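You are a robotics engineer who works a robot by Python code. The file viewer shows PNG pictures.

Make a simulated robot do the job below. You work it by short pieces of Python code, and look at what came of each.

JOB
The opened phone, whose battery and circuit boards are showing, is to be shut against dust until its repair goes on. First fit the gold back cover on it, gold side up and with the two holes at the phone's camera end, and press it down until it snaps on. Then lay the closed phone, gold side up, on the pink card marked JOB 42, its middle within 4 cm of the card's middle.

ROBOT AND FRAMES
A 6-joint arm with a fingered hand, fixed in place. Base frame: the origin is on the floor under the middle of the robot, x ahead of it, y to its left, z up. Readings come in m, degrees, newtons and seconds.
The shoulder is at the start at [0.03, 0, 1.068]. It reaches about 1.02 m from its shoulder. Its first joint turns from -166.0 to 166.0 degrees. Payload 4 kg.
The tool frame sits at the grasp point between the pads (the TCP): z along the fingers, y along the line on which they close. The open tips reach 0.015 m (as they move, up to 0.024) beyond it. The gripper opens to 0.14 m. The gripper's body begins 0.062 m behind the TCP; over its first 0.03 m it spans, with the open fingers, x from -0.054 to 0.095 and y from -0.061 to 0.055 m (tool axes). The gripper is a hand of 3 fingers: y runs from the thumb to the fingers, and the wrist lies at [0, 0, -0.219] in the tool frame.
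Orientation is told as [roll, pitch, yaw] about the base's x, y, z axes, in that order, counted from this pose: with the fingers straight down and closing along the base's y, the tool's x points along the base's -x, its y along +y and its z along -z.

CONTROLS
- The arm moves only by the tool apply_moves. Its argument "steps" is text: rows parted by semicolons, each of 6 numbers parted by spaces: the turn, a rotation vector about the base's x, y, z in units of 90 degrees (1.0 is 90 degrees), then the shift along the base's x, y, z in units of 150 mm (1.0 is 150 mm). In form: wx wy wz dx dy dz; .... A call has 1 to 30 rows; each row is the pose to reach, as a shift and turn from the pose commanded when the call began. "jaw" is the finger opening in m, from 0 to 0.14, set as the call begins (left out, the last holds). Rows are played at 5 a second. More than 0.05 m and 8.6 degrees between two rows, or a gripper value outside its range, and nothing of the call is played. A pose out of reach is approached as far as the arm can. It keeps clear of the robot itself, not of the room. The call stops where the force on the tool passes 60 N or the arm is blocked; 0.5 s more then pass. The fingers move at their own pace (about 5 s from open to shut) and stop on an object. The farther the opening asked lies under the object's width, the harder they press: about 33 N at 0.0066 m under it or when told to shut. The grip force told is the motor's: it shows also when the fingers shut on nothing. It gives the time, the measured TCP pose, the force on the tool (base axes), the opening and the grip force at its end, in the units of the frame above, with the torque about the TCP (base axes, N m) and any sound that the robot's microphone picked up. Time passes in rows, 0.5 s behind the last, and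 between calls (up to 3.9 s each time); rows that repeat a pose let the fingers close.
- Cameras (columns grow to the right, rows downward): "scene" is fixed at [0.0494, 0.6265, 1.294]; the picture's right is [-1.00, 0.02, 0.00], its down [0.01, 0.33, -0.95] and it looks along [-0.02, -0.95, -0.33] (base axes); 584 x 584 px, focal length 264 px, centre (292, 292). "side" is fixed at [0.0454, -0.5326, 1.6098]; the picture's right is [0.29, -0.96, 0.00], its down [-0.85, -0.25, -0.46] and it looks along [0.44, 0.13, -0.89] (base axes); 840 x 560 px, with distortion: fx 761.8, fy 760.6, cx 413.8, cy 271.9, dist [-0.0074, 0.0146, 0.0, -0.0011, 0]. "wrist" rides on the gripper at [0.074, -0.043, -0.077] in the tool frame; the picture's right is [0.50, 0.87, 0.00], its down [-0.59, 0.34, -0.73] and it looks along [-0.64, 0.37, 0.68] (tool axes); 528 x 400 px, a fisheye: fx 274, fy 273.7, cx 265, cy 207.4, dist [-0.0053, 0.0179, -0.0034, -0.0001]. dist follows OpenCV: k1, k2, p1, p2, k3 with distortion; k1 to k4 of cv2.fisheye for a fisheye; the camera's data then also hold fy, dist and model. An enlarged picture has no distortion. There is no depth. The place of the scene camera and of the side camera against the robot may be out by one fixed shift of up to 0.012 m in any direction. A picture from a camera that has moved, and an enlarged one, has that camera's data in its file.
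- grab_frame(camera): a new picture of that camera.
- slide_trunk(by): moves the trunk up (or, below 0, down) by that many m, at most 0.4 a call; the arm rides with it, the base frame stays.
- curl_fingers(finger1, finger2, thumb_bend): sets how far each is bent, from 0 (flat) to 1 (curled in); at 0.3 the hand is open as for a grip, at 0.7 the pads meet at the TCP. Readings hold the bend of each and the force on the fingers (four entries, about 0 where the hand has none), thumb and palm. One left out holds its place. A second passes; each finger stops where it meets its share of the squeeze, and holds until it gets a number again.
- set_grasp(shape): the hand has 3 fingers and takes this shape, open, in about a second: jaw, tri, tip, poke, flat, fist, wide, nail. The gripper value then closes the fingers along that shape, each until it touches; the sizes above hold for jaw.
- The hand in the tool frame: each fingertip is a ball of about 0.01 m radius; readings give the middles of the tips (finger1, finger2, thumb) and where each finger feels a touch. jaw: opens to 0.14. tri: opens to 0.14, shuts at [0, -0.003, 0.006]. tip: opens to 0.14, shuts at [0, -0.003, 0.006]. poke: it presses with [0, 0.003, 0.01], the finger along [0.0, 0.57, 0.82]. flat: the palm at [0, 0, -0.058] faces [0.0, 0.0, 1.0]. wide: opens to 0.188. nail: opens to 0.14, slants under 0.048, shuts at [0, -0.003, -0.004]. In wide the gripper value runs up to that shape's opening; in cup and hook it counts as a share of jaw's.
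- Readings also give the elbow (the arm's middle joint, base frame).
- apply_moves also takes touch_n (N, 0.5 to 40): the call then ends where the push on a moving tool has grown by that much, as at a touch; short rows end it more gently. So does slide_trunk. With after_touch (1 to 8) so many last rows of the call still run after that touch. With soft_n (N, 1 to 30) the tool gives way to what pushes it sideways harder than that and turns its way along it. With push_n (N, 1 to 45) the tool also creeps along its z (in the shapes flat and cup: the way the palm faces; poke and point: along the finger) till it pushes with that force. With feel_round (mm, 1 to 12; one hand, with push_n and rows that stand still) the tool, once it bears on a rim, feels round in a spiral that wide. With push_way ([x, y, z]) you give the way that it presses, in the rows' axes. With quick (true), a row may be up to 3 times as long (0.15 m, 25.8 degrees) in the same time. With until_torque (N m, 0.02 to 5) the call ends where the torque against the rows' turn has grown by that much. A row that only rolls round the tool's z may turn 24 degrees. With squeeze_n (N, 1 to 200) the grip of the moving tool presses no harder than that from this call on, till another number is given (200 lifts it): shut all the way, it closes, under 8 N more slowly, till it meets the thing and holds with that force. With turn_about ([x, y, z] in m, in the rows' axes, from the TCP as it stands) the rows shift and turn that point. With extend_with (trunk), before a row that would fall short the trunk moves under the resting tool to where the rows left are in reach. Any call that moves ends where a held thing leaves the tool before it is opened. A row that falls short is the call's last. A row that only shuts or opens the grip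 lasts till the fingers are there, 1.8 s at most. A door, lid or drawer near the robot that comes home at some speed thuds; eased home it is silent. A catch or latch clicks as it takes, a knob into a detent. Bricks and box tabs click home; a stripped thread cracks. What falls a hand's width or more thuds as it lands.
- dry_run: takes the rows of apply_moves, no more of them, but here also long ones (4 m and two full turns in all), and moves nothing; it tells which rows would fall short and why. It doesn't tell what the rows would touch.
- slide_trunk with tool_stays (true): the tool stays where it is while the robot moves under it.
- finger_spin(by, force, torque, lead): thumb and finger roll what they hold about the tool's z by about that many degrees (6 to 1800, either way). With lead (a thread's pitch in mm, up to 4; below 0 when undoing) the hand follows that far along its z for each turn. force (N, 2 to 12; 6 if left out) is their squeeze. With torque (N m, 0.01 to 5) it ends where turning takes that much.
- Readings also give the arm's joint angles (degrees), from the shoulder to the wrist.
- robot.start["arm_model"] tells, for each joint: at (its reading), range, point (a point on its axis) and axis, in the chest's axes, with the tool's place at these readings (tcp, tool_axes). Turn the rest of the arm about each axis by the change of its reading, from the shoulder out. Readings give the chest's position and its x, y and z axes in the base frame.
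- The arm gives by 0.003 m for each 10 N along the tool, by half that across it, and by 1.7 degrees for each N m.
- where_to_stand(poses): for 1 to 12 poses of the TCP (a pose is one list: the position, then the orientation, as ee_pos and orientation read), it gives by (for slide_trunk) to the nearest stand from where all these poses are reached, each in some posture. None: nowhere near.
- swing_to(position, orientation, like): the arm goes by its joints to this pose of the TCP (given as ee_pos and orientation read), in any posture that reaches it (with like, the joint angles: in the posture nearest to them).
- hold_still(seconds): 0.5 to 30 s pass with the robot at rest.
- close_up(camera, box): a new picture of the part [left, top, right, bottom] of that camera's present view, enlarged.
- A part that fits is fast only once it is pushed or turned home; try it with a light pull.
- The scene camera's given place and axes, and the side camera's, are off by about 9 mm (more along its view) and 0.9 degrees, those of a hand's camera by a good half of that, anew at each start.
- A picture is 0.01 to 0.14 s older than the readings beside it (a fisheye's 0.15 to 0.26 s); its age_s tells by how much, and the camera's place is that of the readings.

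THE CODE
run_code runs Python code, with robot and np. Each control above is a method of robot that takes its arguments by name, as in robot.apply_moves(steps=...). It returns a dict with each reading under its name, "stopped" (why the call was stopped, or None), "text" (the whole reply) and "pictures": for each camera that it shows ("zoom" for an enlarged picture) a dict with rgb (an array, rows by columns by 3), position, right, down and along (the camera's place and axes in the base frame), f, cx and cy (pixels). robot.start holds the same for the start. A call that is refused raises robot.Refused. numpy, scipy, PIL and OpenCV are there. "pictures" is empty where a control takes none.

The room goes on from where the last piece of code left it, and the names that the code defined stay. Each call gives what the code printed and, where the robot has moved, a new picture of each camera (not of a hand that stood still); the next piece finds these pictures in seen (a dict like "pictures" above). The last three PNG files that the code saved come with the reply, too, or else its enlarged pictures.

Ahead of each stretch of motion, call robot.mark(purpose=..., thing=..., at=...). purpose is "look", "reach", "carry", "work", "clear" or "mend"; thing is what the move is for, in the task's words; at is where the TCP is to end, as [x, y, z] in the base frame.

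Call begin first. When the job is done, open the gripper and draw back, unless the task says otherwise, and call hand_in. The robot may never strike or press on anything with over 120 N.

Request:
begin()

```text
The code runs in /workdir/runs/start0.
time_s: 0.0
ee_pos: [0.3196, -0.1849, 0.9949]
orientation: [0.0, 0.0, 0.0]
force: [1.2, -1.1, 0.7]
wrist_torque: [0.02, -0.02, 0.0]
opening: 0.1402
gripper_force: 0.0
shape: jaw
bend: [0.3, 0.3, 0.3]
finger forces: [0.0, 0.1, 0.1, 0.1, 0.0, 0.0]
fingertips: [[0.0705, 0.0396, 0.0062], [-0.0692, 0.04, 0.0065], [-0.0001, -0.08, 0.0063]]
joint angles: [32.6, -1.9, 0.0, 130.3, 0.0, 90.0, -122.6]
elbow: [0.017, 0.0044, 1.4311]
trunk travel left (down, up): [-0.067, 0.523]
chest position: [0.0007, 0.0011, 1.0696]
chest axes: [[1.0, 0.0002, -0.0001], [-0.0002, 1.0, 0.0], [0.0001, 0.0, 1.0]]
at 0 s; pictures: scene, wrist, side
```

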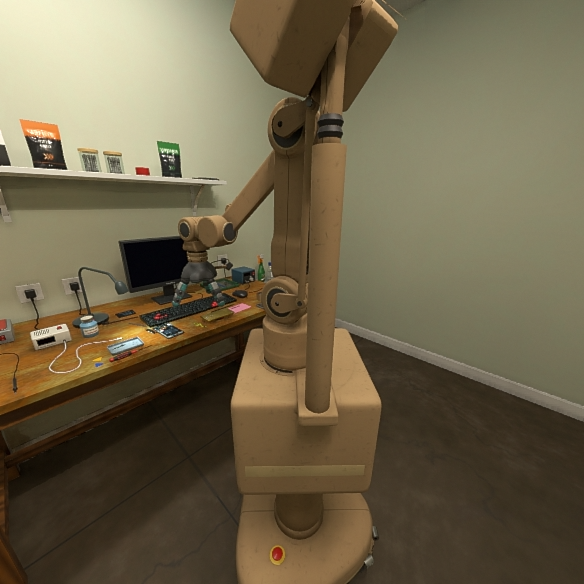

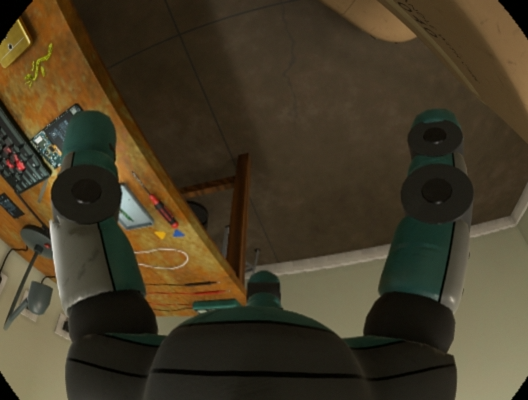

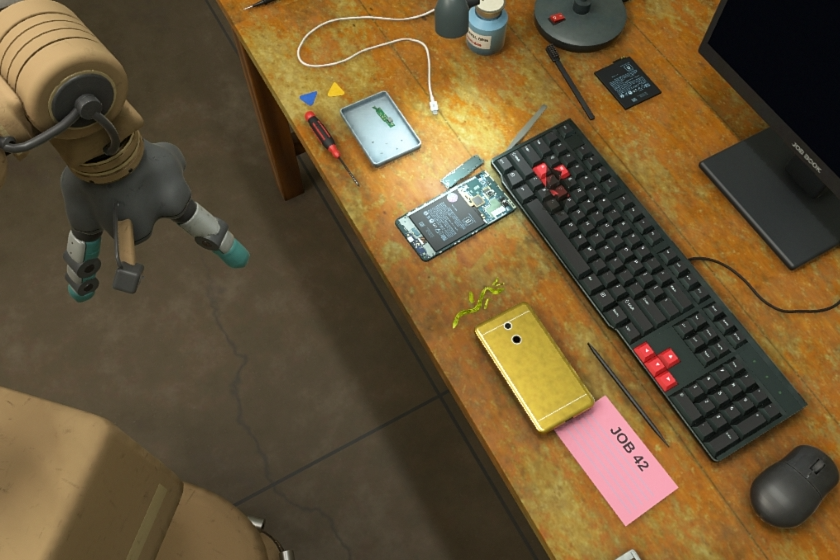

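```python
import cv2, json
from PIL import Image
print(robot.start.keys())
for k,v in robot.start['pictures'].items():
    print(k,{a:b for a,b in v.items() if a!='rgb'})
print(robot.start['arm_model'])
def save(p,name): Image.fromarray(np.asarray(p['rgb']).astype(np.uint8)).save(name)
z1=robot.close_up(camera='side',box=[385,145,525,285])['pictures']['zoom']
z2=robot.close_up(camera='side',box=[460,295,610,445])['pictures']['zoom']
z3=robot.close_up(camera='scene',box=[150,270,260,360])['pictures']['zoom']
for z in (z1,z2,z3): print({a:b for a,b in z.items() if a!='rgb'}, z['rgb'].shape)
save(z1,'z1.png');save(z2,'z2.png');save(z3,'z3.png')
```

```text
dict_keys(['stopped', 'text', 'time_s', 'ee_pos', 'orientation', 'force', 'wrist_torque', 'opening', 'gripper_force', 'shape', 'bend', 'finger forces', 'fingertips', 'joint angles', 'elbow', 'trunk travel left (down, up)', 'chest position', 'chest axes', 'pictures', 'arm_model'])
scene {'position': array([0.0494, 0.6265, 1.294 ]), 'right': array([-0.9997,  0.0236,  0.    ]), 'down': array([ 0.0077,  0.3255, -0.9455]), 'along': array([-0.0223, -0.9452, -0.3256]), 'f': 263.5, 'cx': 292.0, 'cy': 292.0, 'age_s': 0.022}
wrist {'position': array([ 0.247 , -0.2295,  1.0712]), 'right': array([-5.007e-01,  8.656e-01,  6.000e-04]), 'down': array([0.589 , 0.3403, 0.733 ]), 'along': array([ 0.6343,  0.3674, -0.6802]), 'f': 274.0, 'cx': 265.0, 'cy': 207.4, 'fy': 273.7, 'dist': array([-0.0053,  0.0179, -0.0034, -0.0001]), 'model': 'fisheye', 'age_s': 0.195}
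side {'position': array([ 0.0454, -0.5326,  1.6098]), 'right': array([ 0.2852, -0.9585,  0.    ]), 'down': array([-0.8503, -0.253 , -0.4615]), 'along': array([ 0.4423,  0.1316, -0.8871]), 'f': 761.8, 'cx': 413.8, 'cy': 271.9, 'fy': 760.6, 'dist': array([-0.0074,  0.0146,  0.    , -0.0011,  0.    ]), 'model': 'radial', 'age_s': 0.046}
{'at': [32.6, -1.88, 0.0, 130.33, -0.01, 90.0, -122.61], 'range': [[-164.0, 164.0], [-52.0, 84.0], [0.0, 0.0], [28.0, 167.0], [-164.0, 164.0], [-115.0, 115.0], [-172.0, 172.0]], 'point': [[0.0299, 0.0, -0.1654], [0.0299, 0.0, 0.0002], [0.0269, 0.0019, 0.1094], [0.0198, 0.0064, 0.3641], [0.2356, -0.1315, 0.1466], [0.3198, -0.1854, 0.1466], [0.3198, -0.1854, 0.0816]], 'axis': [[0.0001, 0.0, -1.0], [0.0, 0.0, 0.0], [0.0, 0.0, 0.0], [0.0, 0.0, 0.0], [0.8425, -0.5387, 0.0001], [0.5387, 0.8425, 0.0], [0.0001, -0.0001, -1.0]], 'slides': [False, False, False, False, False, False, False], 'tcp': [0.3199, -0.1854, -0.0724], 'tool_axes': [[-1.0, -0.0002, -0.0001], [-0.0002, 1.0, -0.0001], [0.0001, -0.0001, -1.0]]}
{'position': array([ 0.0454, -0.5326,  1.6098]), 'right': array([ 0.2852, -0.9585,  0.    ]), 'down': array([-0.8503, -0.253 , -0.4615]), 'along': array([ 0.4423,  0.1316, -0.8871]), 'f': 3062.6, 'cx': 254.0, 'cy': 511.3, 'age_s': 0.046} (564, 840, 3)
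{'position': array([ 0.0454, -0.5326,  1.6098]), 'right': array([ 0.2852, -0.9585,  0.    ]), 'down': array([-0.8503, -0.253 , -0.4615]), 'along': array([ 0.4423,  0.1316, -0.8871]), 'f': 2857.2, 'cx': -35.4, 'cy': -87.0, 'age_s': 0.046} (564, 840, 3)
{'position': array([0.0494, 0.6265, 1.294 ]), 'right': array([-0.9997,  0.0236,  0.    ]), 'down': array([ 0.0077,  0.3255, -0.9455]), 'along': array([-0.0223, -0.9452, -0.3256]), 'f': 1399.1, 'cx': 753.9, 'cy': 169.9, 'age_s': 0.022} (584, 584, 3)
at 0 s; pictures: z1.png, z2.png, z3.png
```

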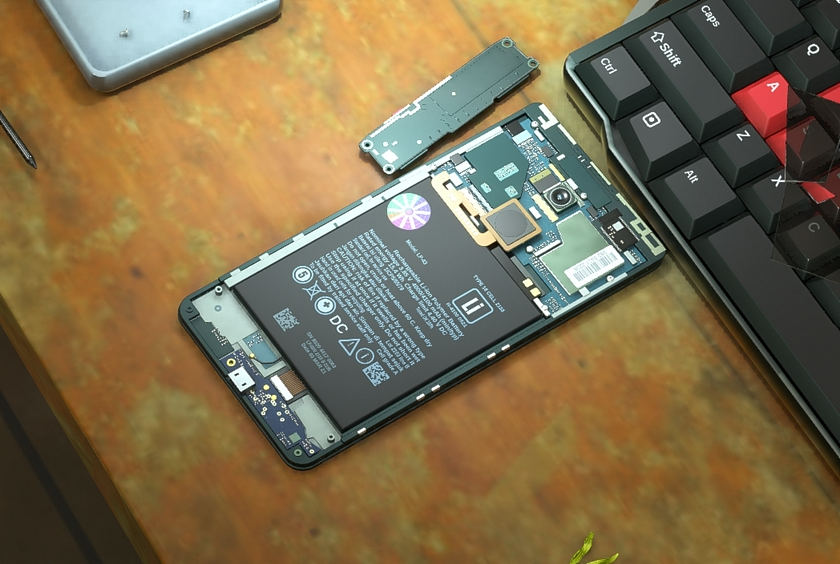

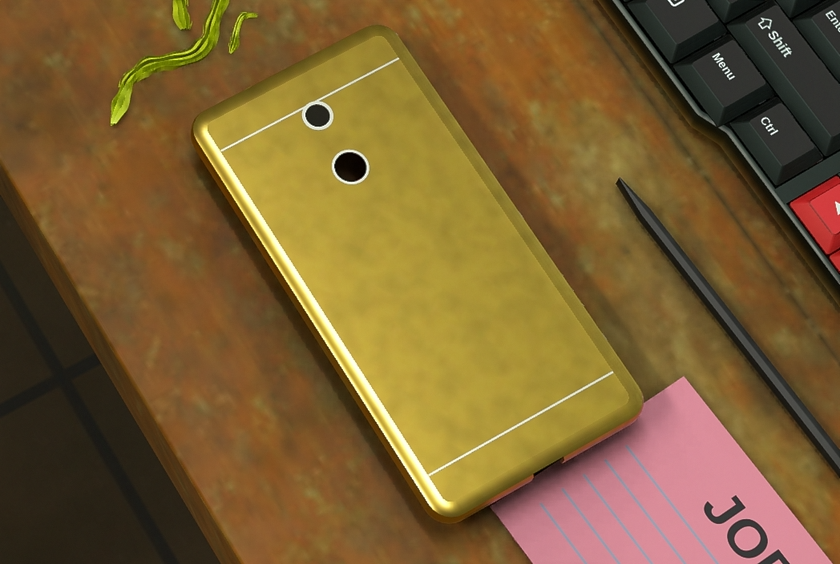

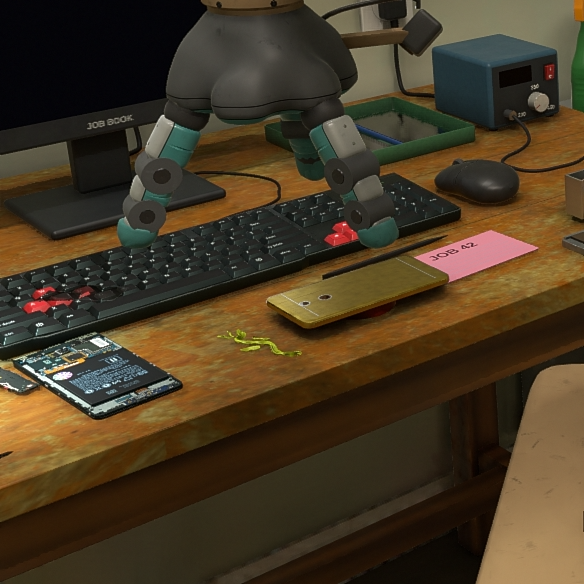

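```python
z4=robot.close_up(camera='scene',box=[195,295,243,335])['pictures']['zoom']
z5=robot.close_up(camera='scene',box=[143,308,191,348])['pictures']['zoom']
z6=robot.close_up(camera='wrist',box=[0,0,140,180])['pictures']['zoom']
for z in (z4,z5,z6): print({a:b for a,b in z.items() if a!='rgb'}, z['rgb'].shape)
save(z4,'z1.png');save(z5,'z2.png');save(z6,'z3.png')
```

```text
{'position': array([0.0494, 0.6265, 1.294 ]), 'right': array([-0.9997,  0.0236,  0.    ]), 'down': array([ 0.0077,  0.3255, -0.9455]), 'along': array([-0.0223, -0.9452, -0.3256]), 'f': 3206.4, 'cx': 1180.2, 'cy': 12.2, 'age_s': 0.022} (584, 584, 3)
{'position': array([0.0494, 0.6265, 1.294 ]), 'right': array([-0.9997,  0.0236,  0.    ]), 'down': array([ 0.0077,  0.3255, -0.9455]), 'along': array([-0.0223, -0.9452, -0.3256]), 'f': 3206.4, 'cx': 1812.8, 'cy': -146.0, 'age_s': 0.022} (584, 584, 3)
{'position': array([ 0.247 , -0.2295,  1.0712]), 'right': array([-5.007e-01,  8.656e-01,  6.000e-04]), 'down': array([0.589 , 0.3403, 0.733 ]), 'along': array([ 0.6343,  0.3674, -0.6802]), 'f': 259.3, 'cx': 555.8, 'cy': 555.8, 'age_s': 0.195} (528, 528, 3)
at 0 s; pictures: z1.png, z2.png, z3.png
```

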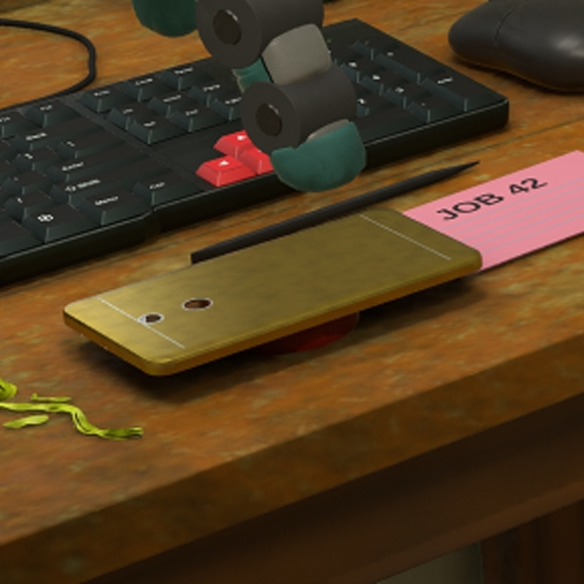

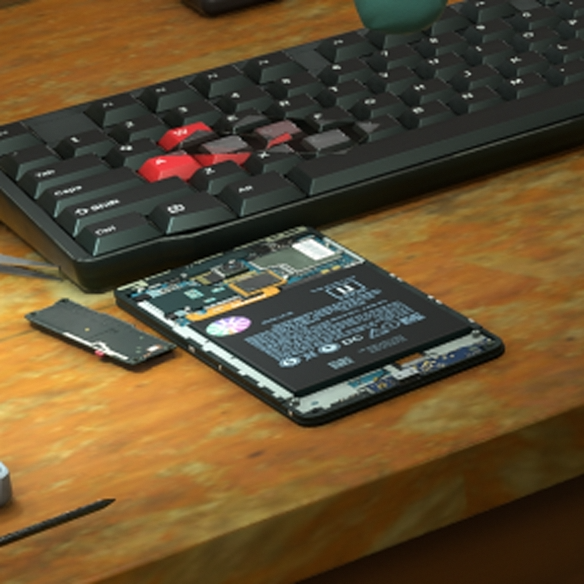

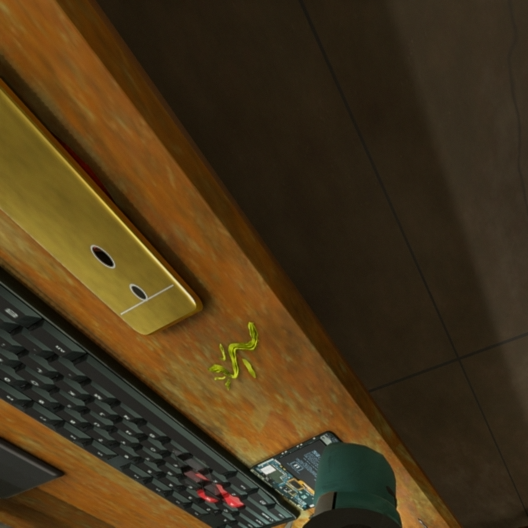

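```python
def Rm(p): 
    R=np.array([p['right'],p['down'],p['along']],float)
    U,S,Vt=np.linalg.svd(R); return U@Vt
def ray(p,u,v):
    K=np.array([[p['f'],0,p['cx']],[0,p.get('fy',p['f']),p['cy']],[0,0,1.]])
    pt=np.array([[[u,v]]],float)
    if p.get('model')=='fisheye': x=cv2.fisheye.undistortPoints(pt,K,np.array(p['dist'],float))[0,0]
    elif p.get('dist') is not None: x=cv2.undistortPoints(pt,K,np.array(p['dist'],float))[0,0]
    else: x=np.array([(u-p['cx'])/p['f'],(v-p['cy'])/p['f']])
    d=Rm(p).T@np.array([x[0],x[1],1.]); return np.array(p['position'],float),d/np.linalg.norm(d)
def proj(p,P):
    P=np.atleast_2d(np.array(P,float)); X=(P-p['position'])@Rm(p).T
    K=np.array([[p['f'],0,p['cx']],[0,p.get('fy',p['f']),p['cy']],[0,0,1.]])
    if p.get('model')=='fisheye': return cv2.fisheye.projectPoints(X[None].copy(),np.zeros(3),np.zeros(3),K,np.array(p['dist'],float))[0][0]
    d=np.array(p['dist'],float) if p.get('dist') is not None else np.zeros(5)
    return cv2.projectPoints(X,np.zeros(3),np.zeros(3),K,d)[0][:,0]
def onz(p,u,v,z):
    o,d=ray(p,u,v); return o+d*(z-o[2])/d[2]
def tri(*obs):
    A=np.zeros((3,3));b=np.zeros(3);rs=[ray(*o) for o in obs]
    for o,d in rs:
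        M=np.eye(3)-np.outer(d,d);A+=M;b+=M@o
    P=np.linalg.solve(A,b)
    return P,[np.linalg.norm(np.cross(P-o,d)) for o,d in rs]
np.set_printoptions(precision=4,suppress=True,linewidth=160)
print('hole1',tri((z2,317,115),(z4,152,318),(z6,138,292)), tri((z2,317,115),(z4,152,318)))
print('hole2',tri((z2,350,166),(z4,197,303),(z6,103,256)), tri((z2,350,166),(z4,197,303)))
print('ph cam',tri((z1,561,196),(z5,229,266)))
print('ph fp',tri((z1,511,223),(z5,252,283)))
print('ph c',tri((z1,298,467),(z5,501,343),(z6,330,432)),tri((z1,298,467),(z5,501,343)))
print('ph sticker',tri((z1,409,212),(z5,229,326)))
print('green',tri((z2,114,124),(z4,142,432),(z6,251,323)),tri((z2,114,124),(z4,142,432)))
print('stick',tri((z2,620,181),(z4,192,257)))
```

```text
hole1 (array([ 0.4284, -0.5337,  0.7653]), [np.float64(0.0030300865306768666), np.float64(0.005277059027282584), np.float64(0.007239290419654968)]) (array([ 0.4268, -0.5367,  0.7693]), [np.float64(3.578021974918006e-05), np.float64(3.578021974901889e-05)])
hole2 (array([ 0.4143, -0.548 ,  0.7648]), [np.float64(0.0029381856592913154), np.float64(0.005485404079683419), np.float64(0.007372581860609706)]) (array([ 0.4128, -0.5508,  0.7693]), [np.float64(8.702317987294332e-05), np.float64(8.702317987291776e-05)])
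ph cam (array([ 0.6141, -0.4698,  0.7576]), [np.float64(0.001565203701040539), np.float64(0.0015652037010407372)])
ph fp (array([ 0.5997, -0.4564,  0.757 ]), [np.float64(0.0017739965481687275), np.float64(0.0017739965481687217)])
ph c (array([ 0.494 , -0.409 ,  0.7511]), [np.float64(0.005115842430987556), np.float64(0.004937017855624027), np.float64(0.007996005822174291)]) (array([ 0.4936, -0.4141,  0.7533]), [np.float64(0.0017565370066913945), np.float64(0.001756537006691409)])
ph sticker (array([ 0.5939, -0.4231,  0.7567]), [np.float64(0.0013423922011556988), np.float64(0.001342392201155644)])
green (array([ 0.4154, -0.4698,  0.7473]), [np.float64(0.004021617198925404), np.float64(0.0050325762873644425), np.float64(0.007599233566786159)]) (array([ 0.4142, -0.4739,  0.7505]), [np.float64(0.0007969012169533618), np.float64(0.0007969012169532073)])
stick (array([ 0.4393, -0.6358,  0.7528]), [np.float64(0.00025267629712190815), np.float64(0.0002526762971218221)])
at 0 s; pictures: none, as the robot has not moved
```

```python
def ortho(p,z,xr,yr,res=0.0005,grid=0.05):
    # image: right = -y, up = +x
    xs=np.arange(xr[1],xr[0],-res); ys=np.arange(yr[1],yr[0],-res)
    X,Y=np.meshgrid(xs,ys,indexing='ij')
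    uv=proj(p,np.stack([X.ravel(),Y.ravel(),np.full(X.size,z)],1)).reshape(*X.shape,2).astype(np.float32)
    im=cv2.remap(np.ascontiguousarray(p['rgb']).astype(np.uint8),uv[...,0],uv[...,1],cv2.INTER_CUBIC)
    if grid:
        for x in np.arange(np.ceil(xr[0]/grid)*grid,xr[1],grid):
            r=int(round((xr[1]-x)/res)); cv2.line(im,(0,r),(im.shape[1],r),(0,255,255),1); cv2.putText(im,'%.2f'%x,(2,r-2),0,0.4,(255,255,255))
        for y in np.arange(np.ceil(yr[0]/grid)*grid,yr[1],grid):
            c=int(round((yr[1]-y)/res)); cv2.line(im,(c,0),(c,im.shape[0]),(0,255,255),1); cv2.putText(im,'%.2f'%y,(c+2,12),0,0.4,(255,255,255))
    return im
side0=robot.start['pictures']['side']; scene0=robot.start['pictures']['scene']
zz=robot.close_up(camera='side',box=[300,100,740,560])['pictures']['zoom']
Image.fromarray(ortho(zz,0.75,(0.15,0.75),(-0.9,-0.25),0.0007)).save('o1.png')
Image.fromarray(ortho(z1,0.756,(0.46,0.70),(-0.55,-0.31),0.0003,0.02)).save('o2.png')
Image.fromarray(ortho(z2,0.768,(0.27,0.51),(-0.70,-0.46),0.0003,0.02)).save('o3.png')
```

```text
at 0 s; pictures: o1.png, o2.png, o3.png
```

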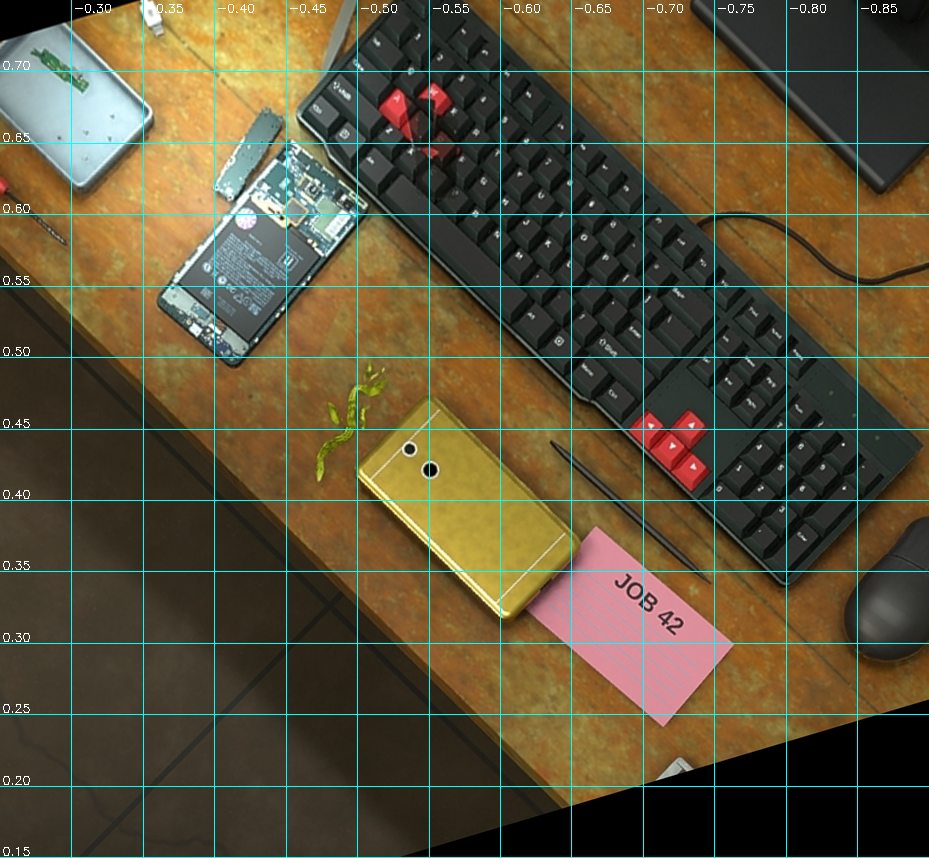

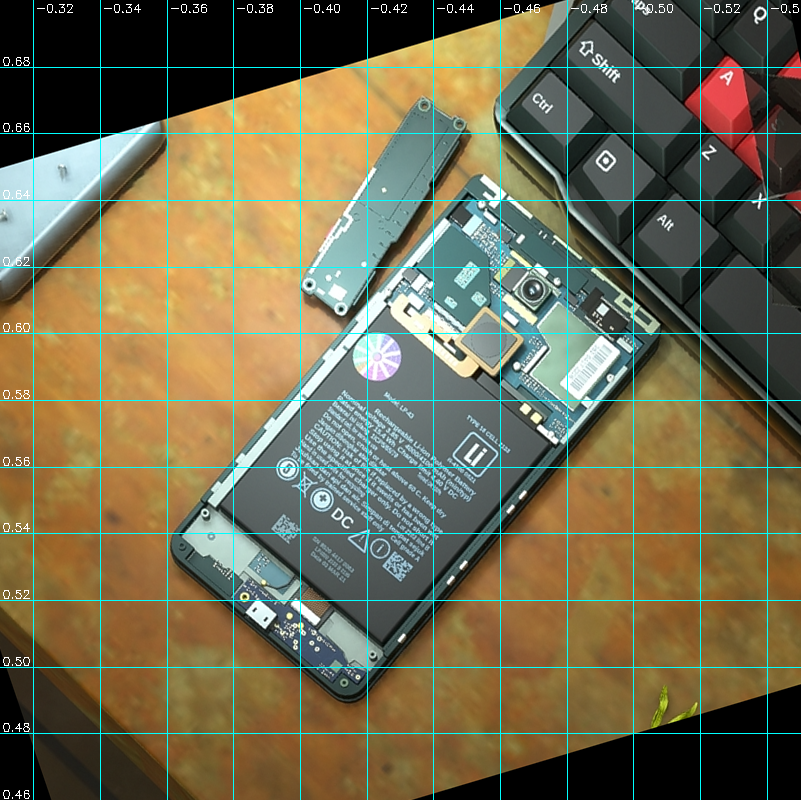

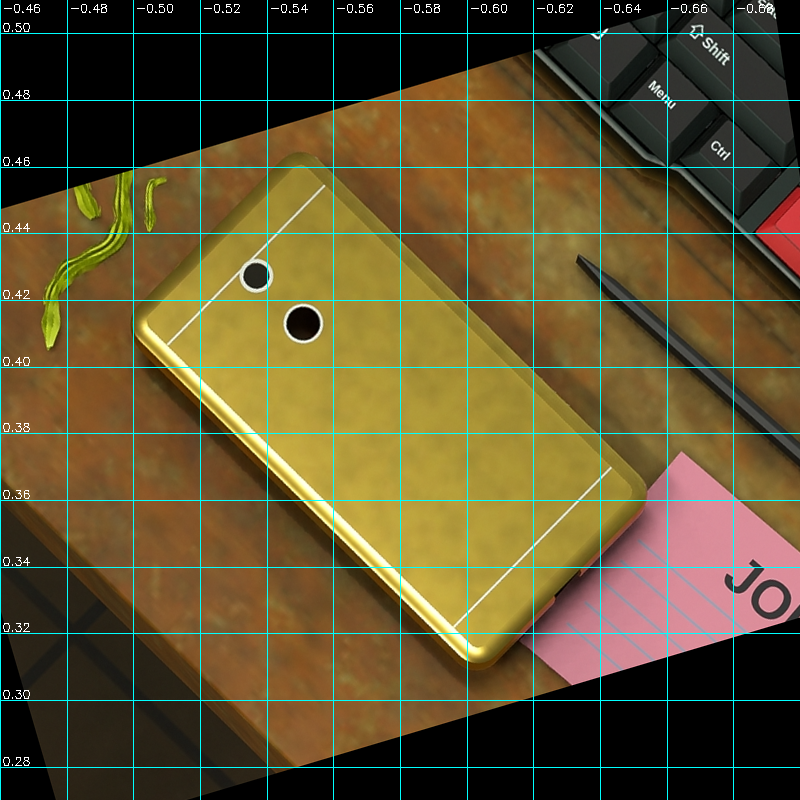

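```python
h1=robot.close_up(camera='side',box=[40,170,270,320])['pictures']['zoom']
h2=robot.close_up(camera='scene',box=[168,255,238,325])['pictures']['zoom']
from scipy.spatial.transform import Rotation as Rot
R0=np.diag([-1.,1,-1])
def Rtool(o): return Rot.from_euler('xyz',o,degrees=True).as_matrix()@R0
def tips(r): return np.array(r['ee_pos'])+np.array(r['fingertips'])@Rtool(r['orientation']).T
def draw(p,pts,name,rad=None,sc=1):
    im=np.ascontiguousarray(p['rgb']).astype(np.uint8).copy()
    if sc!=1: im=cv2.resize(im,None,fx=sc,fy=sc,interpolation=cv2.INTER_CUBIC)
    for P in pts:
        u=proj(p,P)[0]*sc
        rr=3 if rad is None else int(rad*p['f']*sc/((np.array(P)-p['position'])@p['along']))
        cv2.circle(im,(int(round(u[0])),int(round(u[1]))),rr,(255,0,0),1)
    Image.fromarray(im).save(name)
T=tips(robot.start);print(T)
draw(h1,T,'a.png',0.01);draw(h2,T,'b.png',0.01,1.5);draw(robot.start['pictures']['wrist'],T,'c.png',0.01,1.5)
```

```text
[[ 0.2491 -0.1453  0.9887]
 [ 0.3888 -0.1449  0.9884]
 [ 0.3197 -0.2649  0.9886]]
at 0 s; pictures: a.png, b.png, c.png
```

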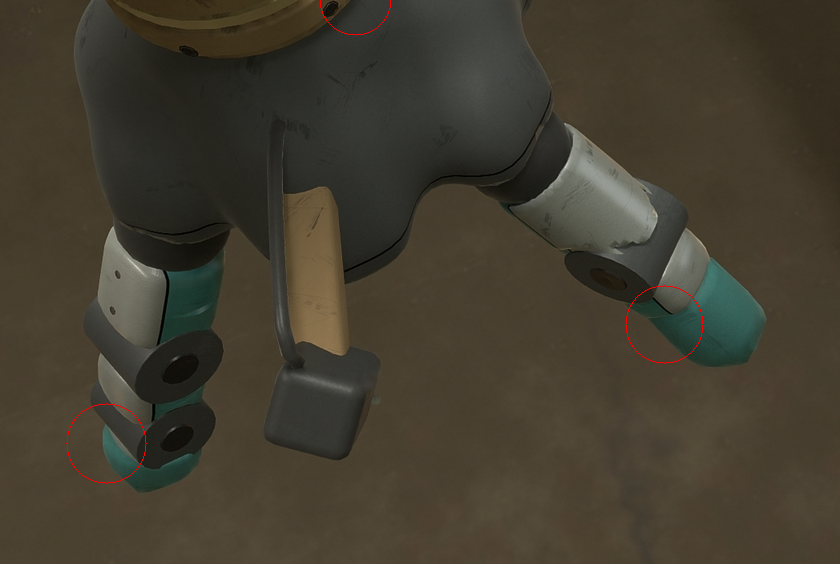

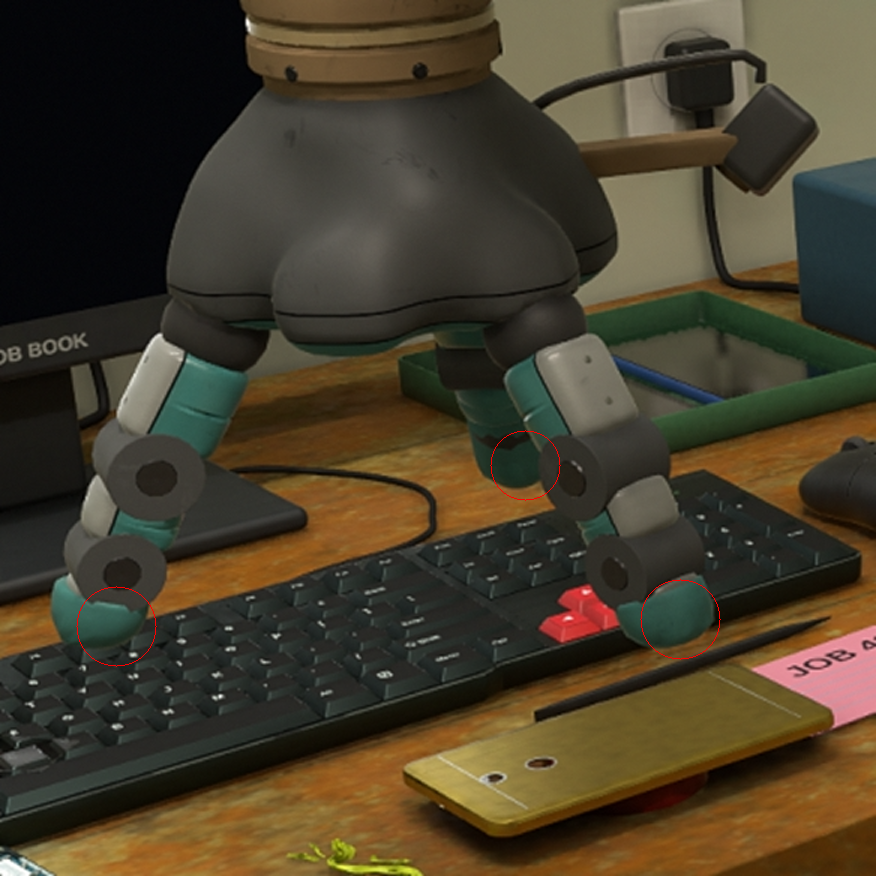

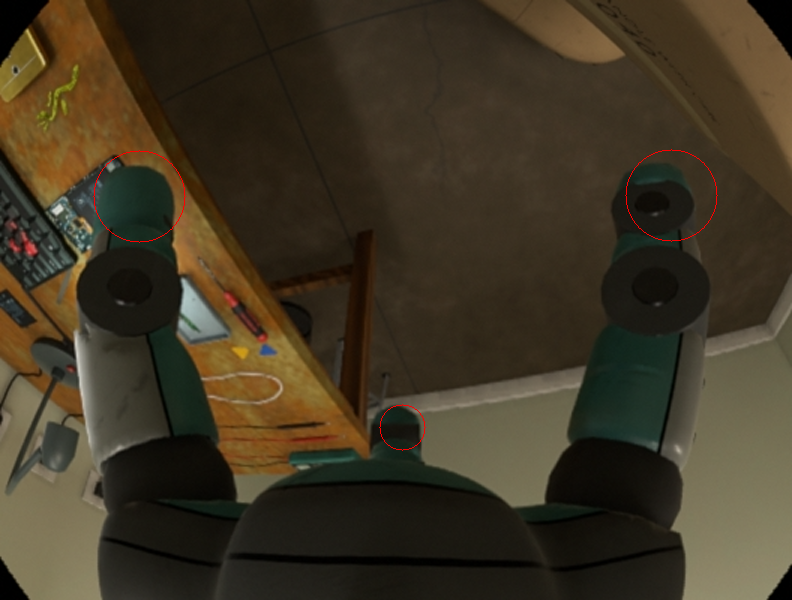

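```python
cmd={'p':np.array(robot.start['ee_pos'],float),'R':Rot.from_euler('xyz',robot.start['orientation'],degrees=True)}
last=robot.start
def show(r):
    for k in ('stopped','time_s','ee_pos','orientation','force','wrist_torque','opening','gripper_force','bend','finger forces','fingertips'): print(k,r.get(k),end=' | ')
    print({k:v for k,v in r.items() if k not in robot.start and k!='pictures'})
def rows_for(poses):
    out=[]
    for p,R in poses:
        w=(R*cmd['R'].inv()).as_rotvec(degrees=True)/90; d=(np.array(p)-cmd['p'])/0.15
        out.append(' '.join('%.5f'%x for x in [*w,*d]))
    return '; '.join(out)
def line(p,o=None,step=0.035,astep=7.5,n=None,ease=True):
    p=np.array(p,float); R=cmd['R'] if o is None else Rot.from_euler('xyz',o,degrees=True)
    w=(R*cmd['R'].inv()).as_rotvec(); L=np.linalg.norm(p-cmd['p']); A=np.degrees(np.linalg.norm(w))
    m=max(L/step,A/astep)
    if n is None: n=max(1,int(np.ceil(m+(1 if ease and m>1 else 0))))
    v=np.ones(n)
    if ease and n>=3: v[0]=v[-1]=0.5
    s=np.cumsum(v)/v.sum()
    return [(cmd['p']+t*(p-cmd['p']),Rot.from_rotvec(w*t)*cmd['R']) for t in s]
def play(poses,**kw):
    global last
    r=robot.apply_moves(steps=rows_for(poses),**kw); last=r
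    if r['stopped'] or kw.get('push_n') or kw.get('soft_n'):
        cmd['p']=np.array(r['ee_pos'],float); cmd['R']=poses[-1][1] if (poses[-1][1]*cmd['R'].inv()).magnitude()<1e-6 else Rot.from_euler('xyz',r['orientation'],degrees=True)
    else: cmd['p'],cmd['R']=np.array(poses[-1][0],float),poses[-1][1]
    show(r); return r
print(robot.where_to_stand(poses=[[0.392,-0.577,0.77,0,0,-135],[0.555,-0.43,0.76,0,0,140],[0.32,-0.69,0.76,0,0,-130]])['text'])
print(robot.dry_run(steps=rows_for([([0.392,-0.577,0.85],Rot.from_euler('z',-135,degrees=True)),([0.392,-0.577,0.765],Rot.from_euler('z',-135,degrees=True))]))['text'])
views=[]
def snap(name):
    r=robot.grab_frame(camera='wrist'); p=r['pictures']['wrist']; views.append((name,p,last)); return p
snap('start')
robot.mark(purpose='reach',thing='gold back cover',at=[0.392,-0.577,0.775])
r=play(line([0.356,-0.381,0.925],[0,0,-67.5]))
print(r['text'])
```

```text
by: 0.0
every row is in reach
fingertips at the last pose, as now bent (base frame): [[0.47, -0.556, 0.759], [0.371, -0.655, 0.759], [0.336, -0.521, 0.759]]
stopped None | time_s 2.5 | ee_pos [0.3553, -0.3805, 0.9237] | orientation [-0.1, 0.2, -67.6] | force [0.7, -0.6, -0.2] | wrist_torque [-0.02, -0.04, 0.0] | opening 0.1402 | gripper_force 0.0 | bend [0.3, 0.3, 0.3] | finger forces [0.0, 0.1, 0.1, 0.0, 0.0, 0.0] | fingertips [[0.0705, 0.0396, 0.0062], [-0.0692, 0.04, 0.0065], [-0.0001, -0.08, 0.0063]] | {"joints allow a turn about the tool's z of": [240.0, -100.0]}
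time_s: 2.5
ee_pos: [0.3553, -0.3805, 0.9237]
orientation: [-0.1, 0.2, -67.6]
force: [0.7, -0.6, -0.2]
wrist_torque: [-0.02, -0.04, 0.0]
opening: 0.1402
gripper_force: 0.0
shape: jaw
bend: [0.3, 0.3, 0.3]
finger forces: [0.0, 0.1, 0.1, 0.0, 0.0, 0.0]
fingertips: [[0.0705, 0.0396, 0.0062], [-0.0692, 0.04, 0.0065], [-0.0001, -0.08, 0.0063]]
joint angles: [49.3, 28.1, 0.0, 137.0, -0.1, 90.1, -71.6]
elbow: [0.1442, -0.1314, 1.3906]
joints allow a turn about the tool's z of: [240.0, -100.0]
trunk travel left (down, up): [-0.067, 0.523]
chest position: [0.0008, 0.0009, 1.0696]
chest axes: [[1.0, 0.0, -0.0002], [0.0, 1.0, 0.0002], [0.0002, -0.0002, 1.0]]
at 2 s; pictures: scene, wrist, side
```

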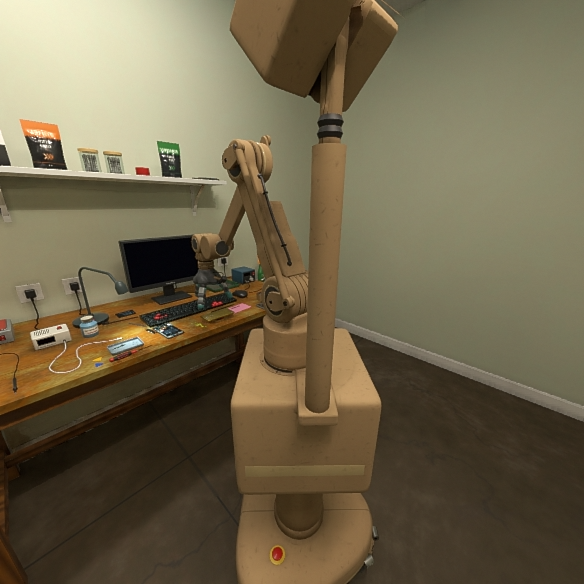

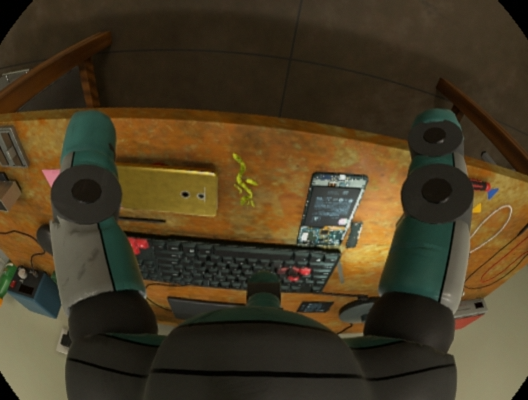

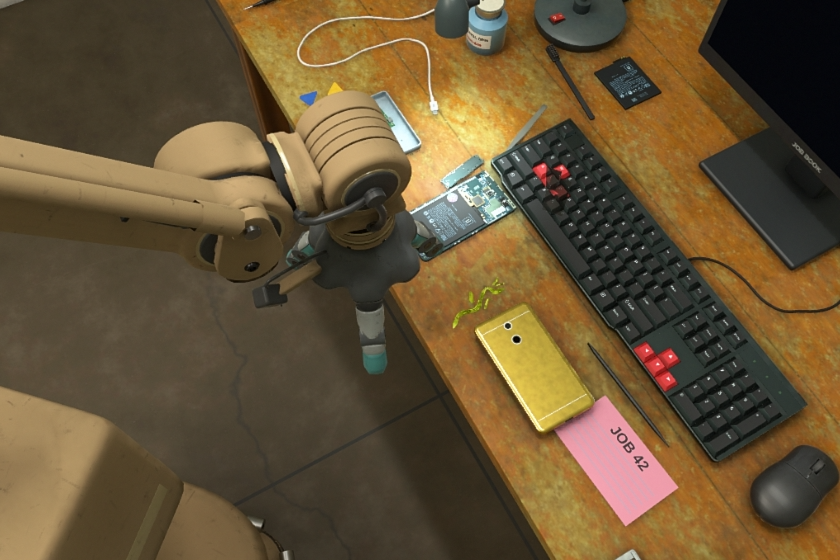

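```python
def zoom(cam,box): return robot.close_up(camera=cam,box=box)['pictures']['zoom']
g=robot.grab_frame(camera='wrist'); print(g['text'], g.keys())
wA=g['pictures']['wrist']; rA=last
print({a:b for a,b in wA.items() if a!='rgb'})
Ap=zoom('wrist',[285,160,385,260]); Ac=zoom('wrist',[115,120,265,270])
Aside=zoom('side',[240,200,480,380]); Ascene=zoom('scene',[180,255,245,320])
for z in (Ap,Ac): print({a:b for a,b in z.items() if a!='rgb'}, z['rgb'].shape)
draw(Ap,[],'a.png',sc=2);draw(Ac,[],'b.png',sc=2);draw(Aside,tips(last),'c.png',0.01)
```

```text
taken dict_keys(['stopped', 'text', 'taken', 'pictures'])
{'position': array([ 0.2902, -0.3272,  1.0015]), 'right': array([ 0.6107,  0.7919, -0.0001]), 'down': array([ 0.5389, -0.4156,  0.7327]), 'along': array([ 0.5802, -0.4475, -0.6805]), 'f': 274.0, 'cx': 265.0, 'cy': 207.4, 'fy': 273.7, 'dist': array([-0.0053,  0.0179, -0.0034, -0.0001]), 'model': 'fisheye', 'age_s': 0.199}
{'position': array([ 0.2902, -0.3272,  1.0015]), 'right': array([ 0.6107,  0.7919, -0.0001]), 'down': array([ 0.5389, -0.4156,  0.7327]), 'along': array([ 0.5802, -0.4475, -0.6805]), 'f': 1313.1, 'cx': -95.9, 'cy': 249.9, 'age_s': 0.199} (528, 528, 3)
{'position': array([ 0.2902, -0.3272,  1.0015]), 'right': array([ 0.6107,  0.7919, -0.0001]), 'down': array([ 0.5389, -0.4156,  0.7327]), 'along': array([ 0.5802, -0.4475, -0.6805]), 'f': 832.2, 'cx': 527.8, 'cy': 309.6, 'age_s': 0.199} (528, 528, 3)
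at 2 s; pictures: a.png, b.png, c.png
```

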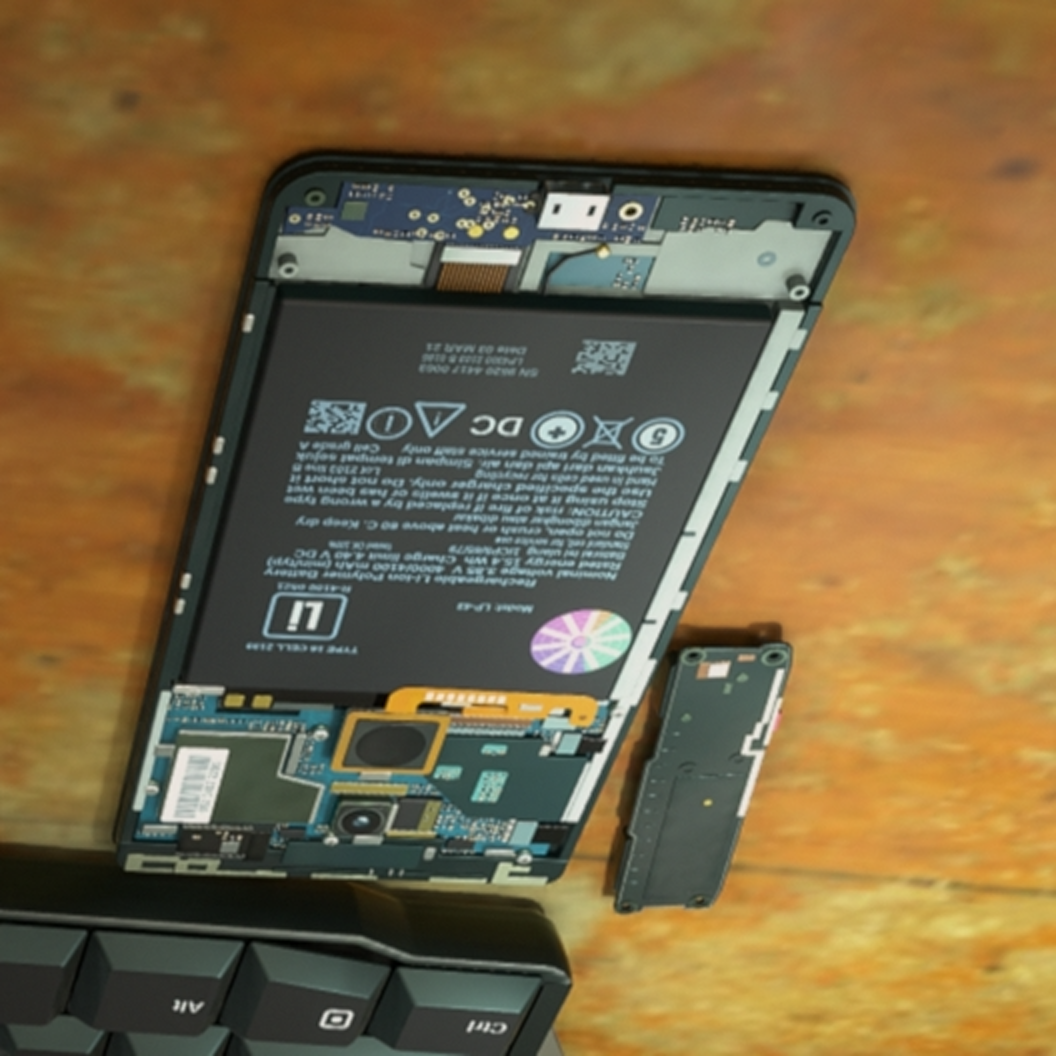

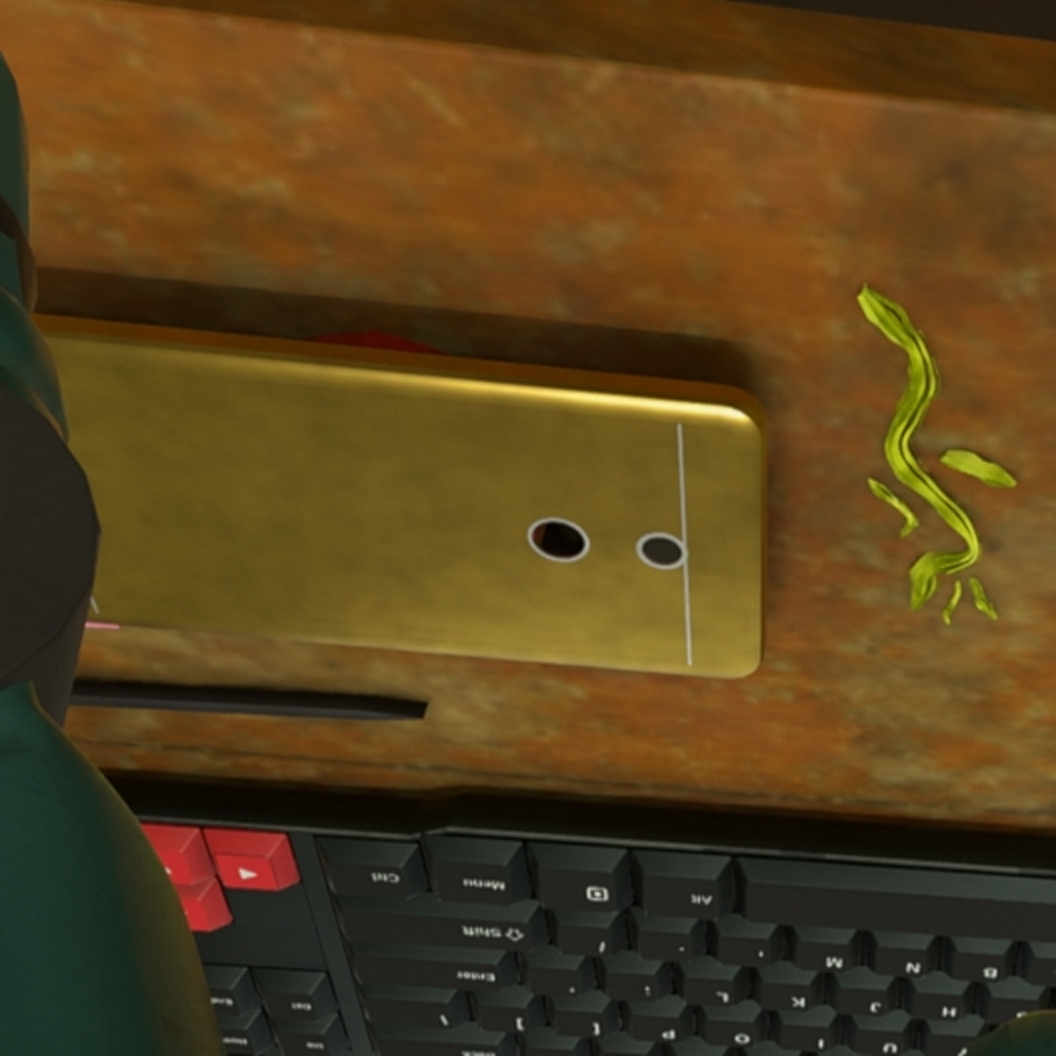

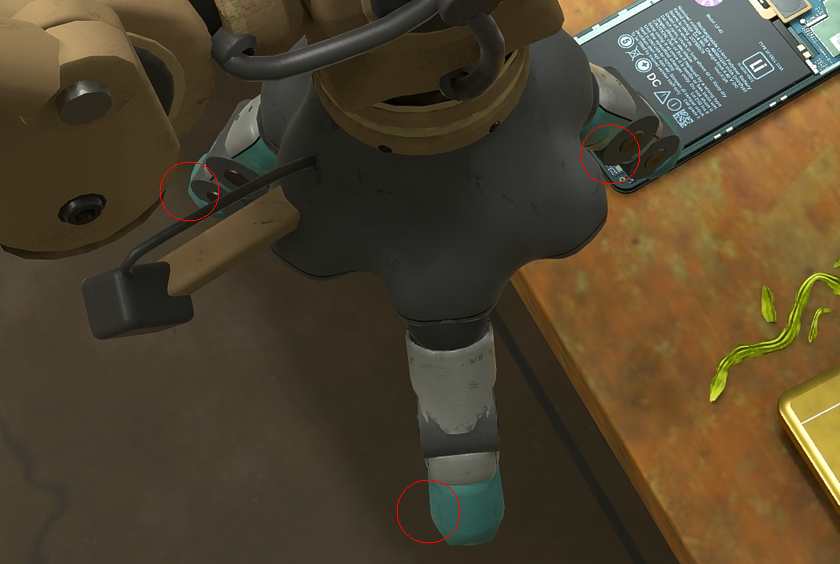

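```python
def tiles(cam,x0,y0,x1,y1,s=130,ov=15):
    out=[]
    xs=np.linspace(x0,x1-s,max(1,int(np.ceil((x1-x0-ov)/(s-ov))))); ys=np.linspace(y0,y1-s,max(1,int(np.ceil((y1-y0-ov)/(s-ov)))))
    for y in ys:
        for x in xs: out.append(zoom(cam,[int(x),int(y),int(x)+s,int(y)+s]))
    return out
TA=tiles('wrist',110,115,410,300,100)
for n,(a,b) in {'h1':(660,550),'h2':(558,539)}.items(): print(n,onz(Ac,a/2,b/2,0.768))
print(tri((z2,317,115),(Ac,330,275)),tri((z6,138,292),(Ac,330,275)),tri((z4,152,318),(Ac,330,275)))
S_cov=zoom('side',[440,290,650,440]); S_card=zoom('side',[520,385,730,535])
robot.mark(purpose='reach',thing='gold back cover',at=[0.394,-0.578,0.775])
r=play(line([0.394,-0.578,0.83],[0,0,-135]))
```

```text
h1 [ 0.4257 -0.5303  0.768 ]
h2 [ 0.4114 -0.5439  0.768 ]
(array([ 0.4304, -0.5368,  0.7606]), [np.float64(0.000339366949579087), np.float64(0.00033936694957924636)]) (array([ 0.4843, -0.6173,  0.6681]), [np.float64(0.0004972986174059354), np.float64(0.0004972986174059082)]) (array([ 0.4224, -0.5248,  0.7745]), [np.float64(0.00044669915644879684), np.float64(0.0004466991564487865)])
stopped None | time_s 5.1 | ee_pos [0.395, -0.5784, 0.831] | orientation [-0.4, 0.0, -135.3] | force [-0.3, 0.6, 0.6] | wrist_torque [0.01, 0.01, -0.03] | opening 0.1402 | gripper_force 0.1 | bend [0.3, 0.3, 0.3] | finger forces [0.1, 0.0, 0.0, 0.1, 0.0, 0.0] | fingertips [[0.0705, 0.0396, 0.0062], [-0.0692, 0.04, 0.0065], [-0.0001, -0.08, 0.0063]] | {"joints allow a turn about the tool's z of": [180.0, -160.0]}
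at 5 s; pictures: scene, wrist, side, 028_zoom.png, 029_zoom.png, 030_zoom.png
```

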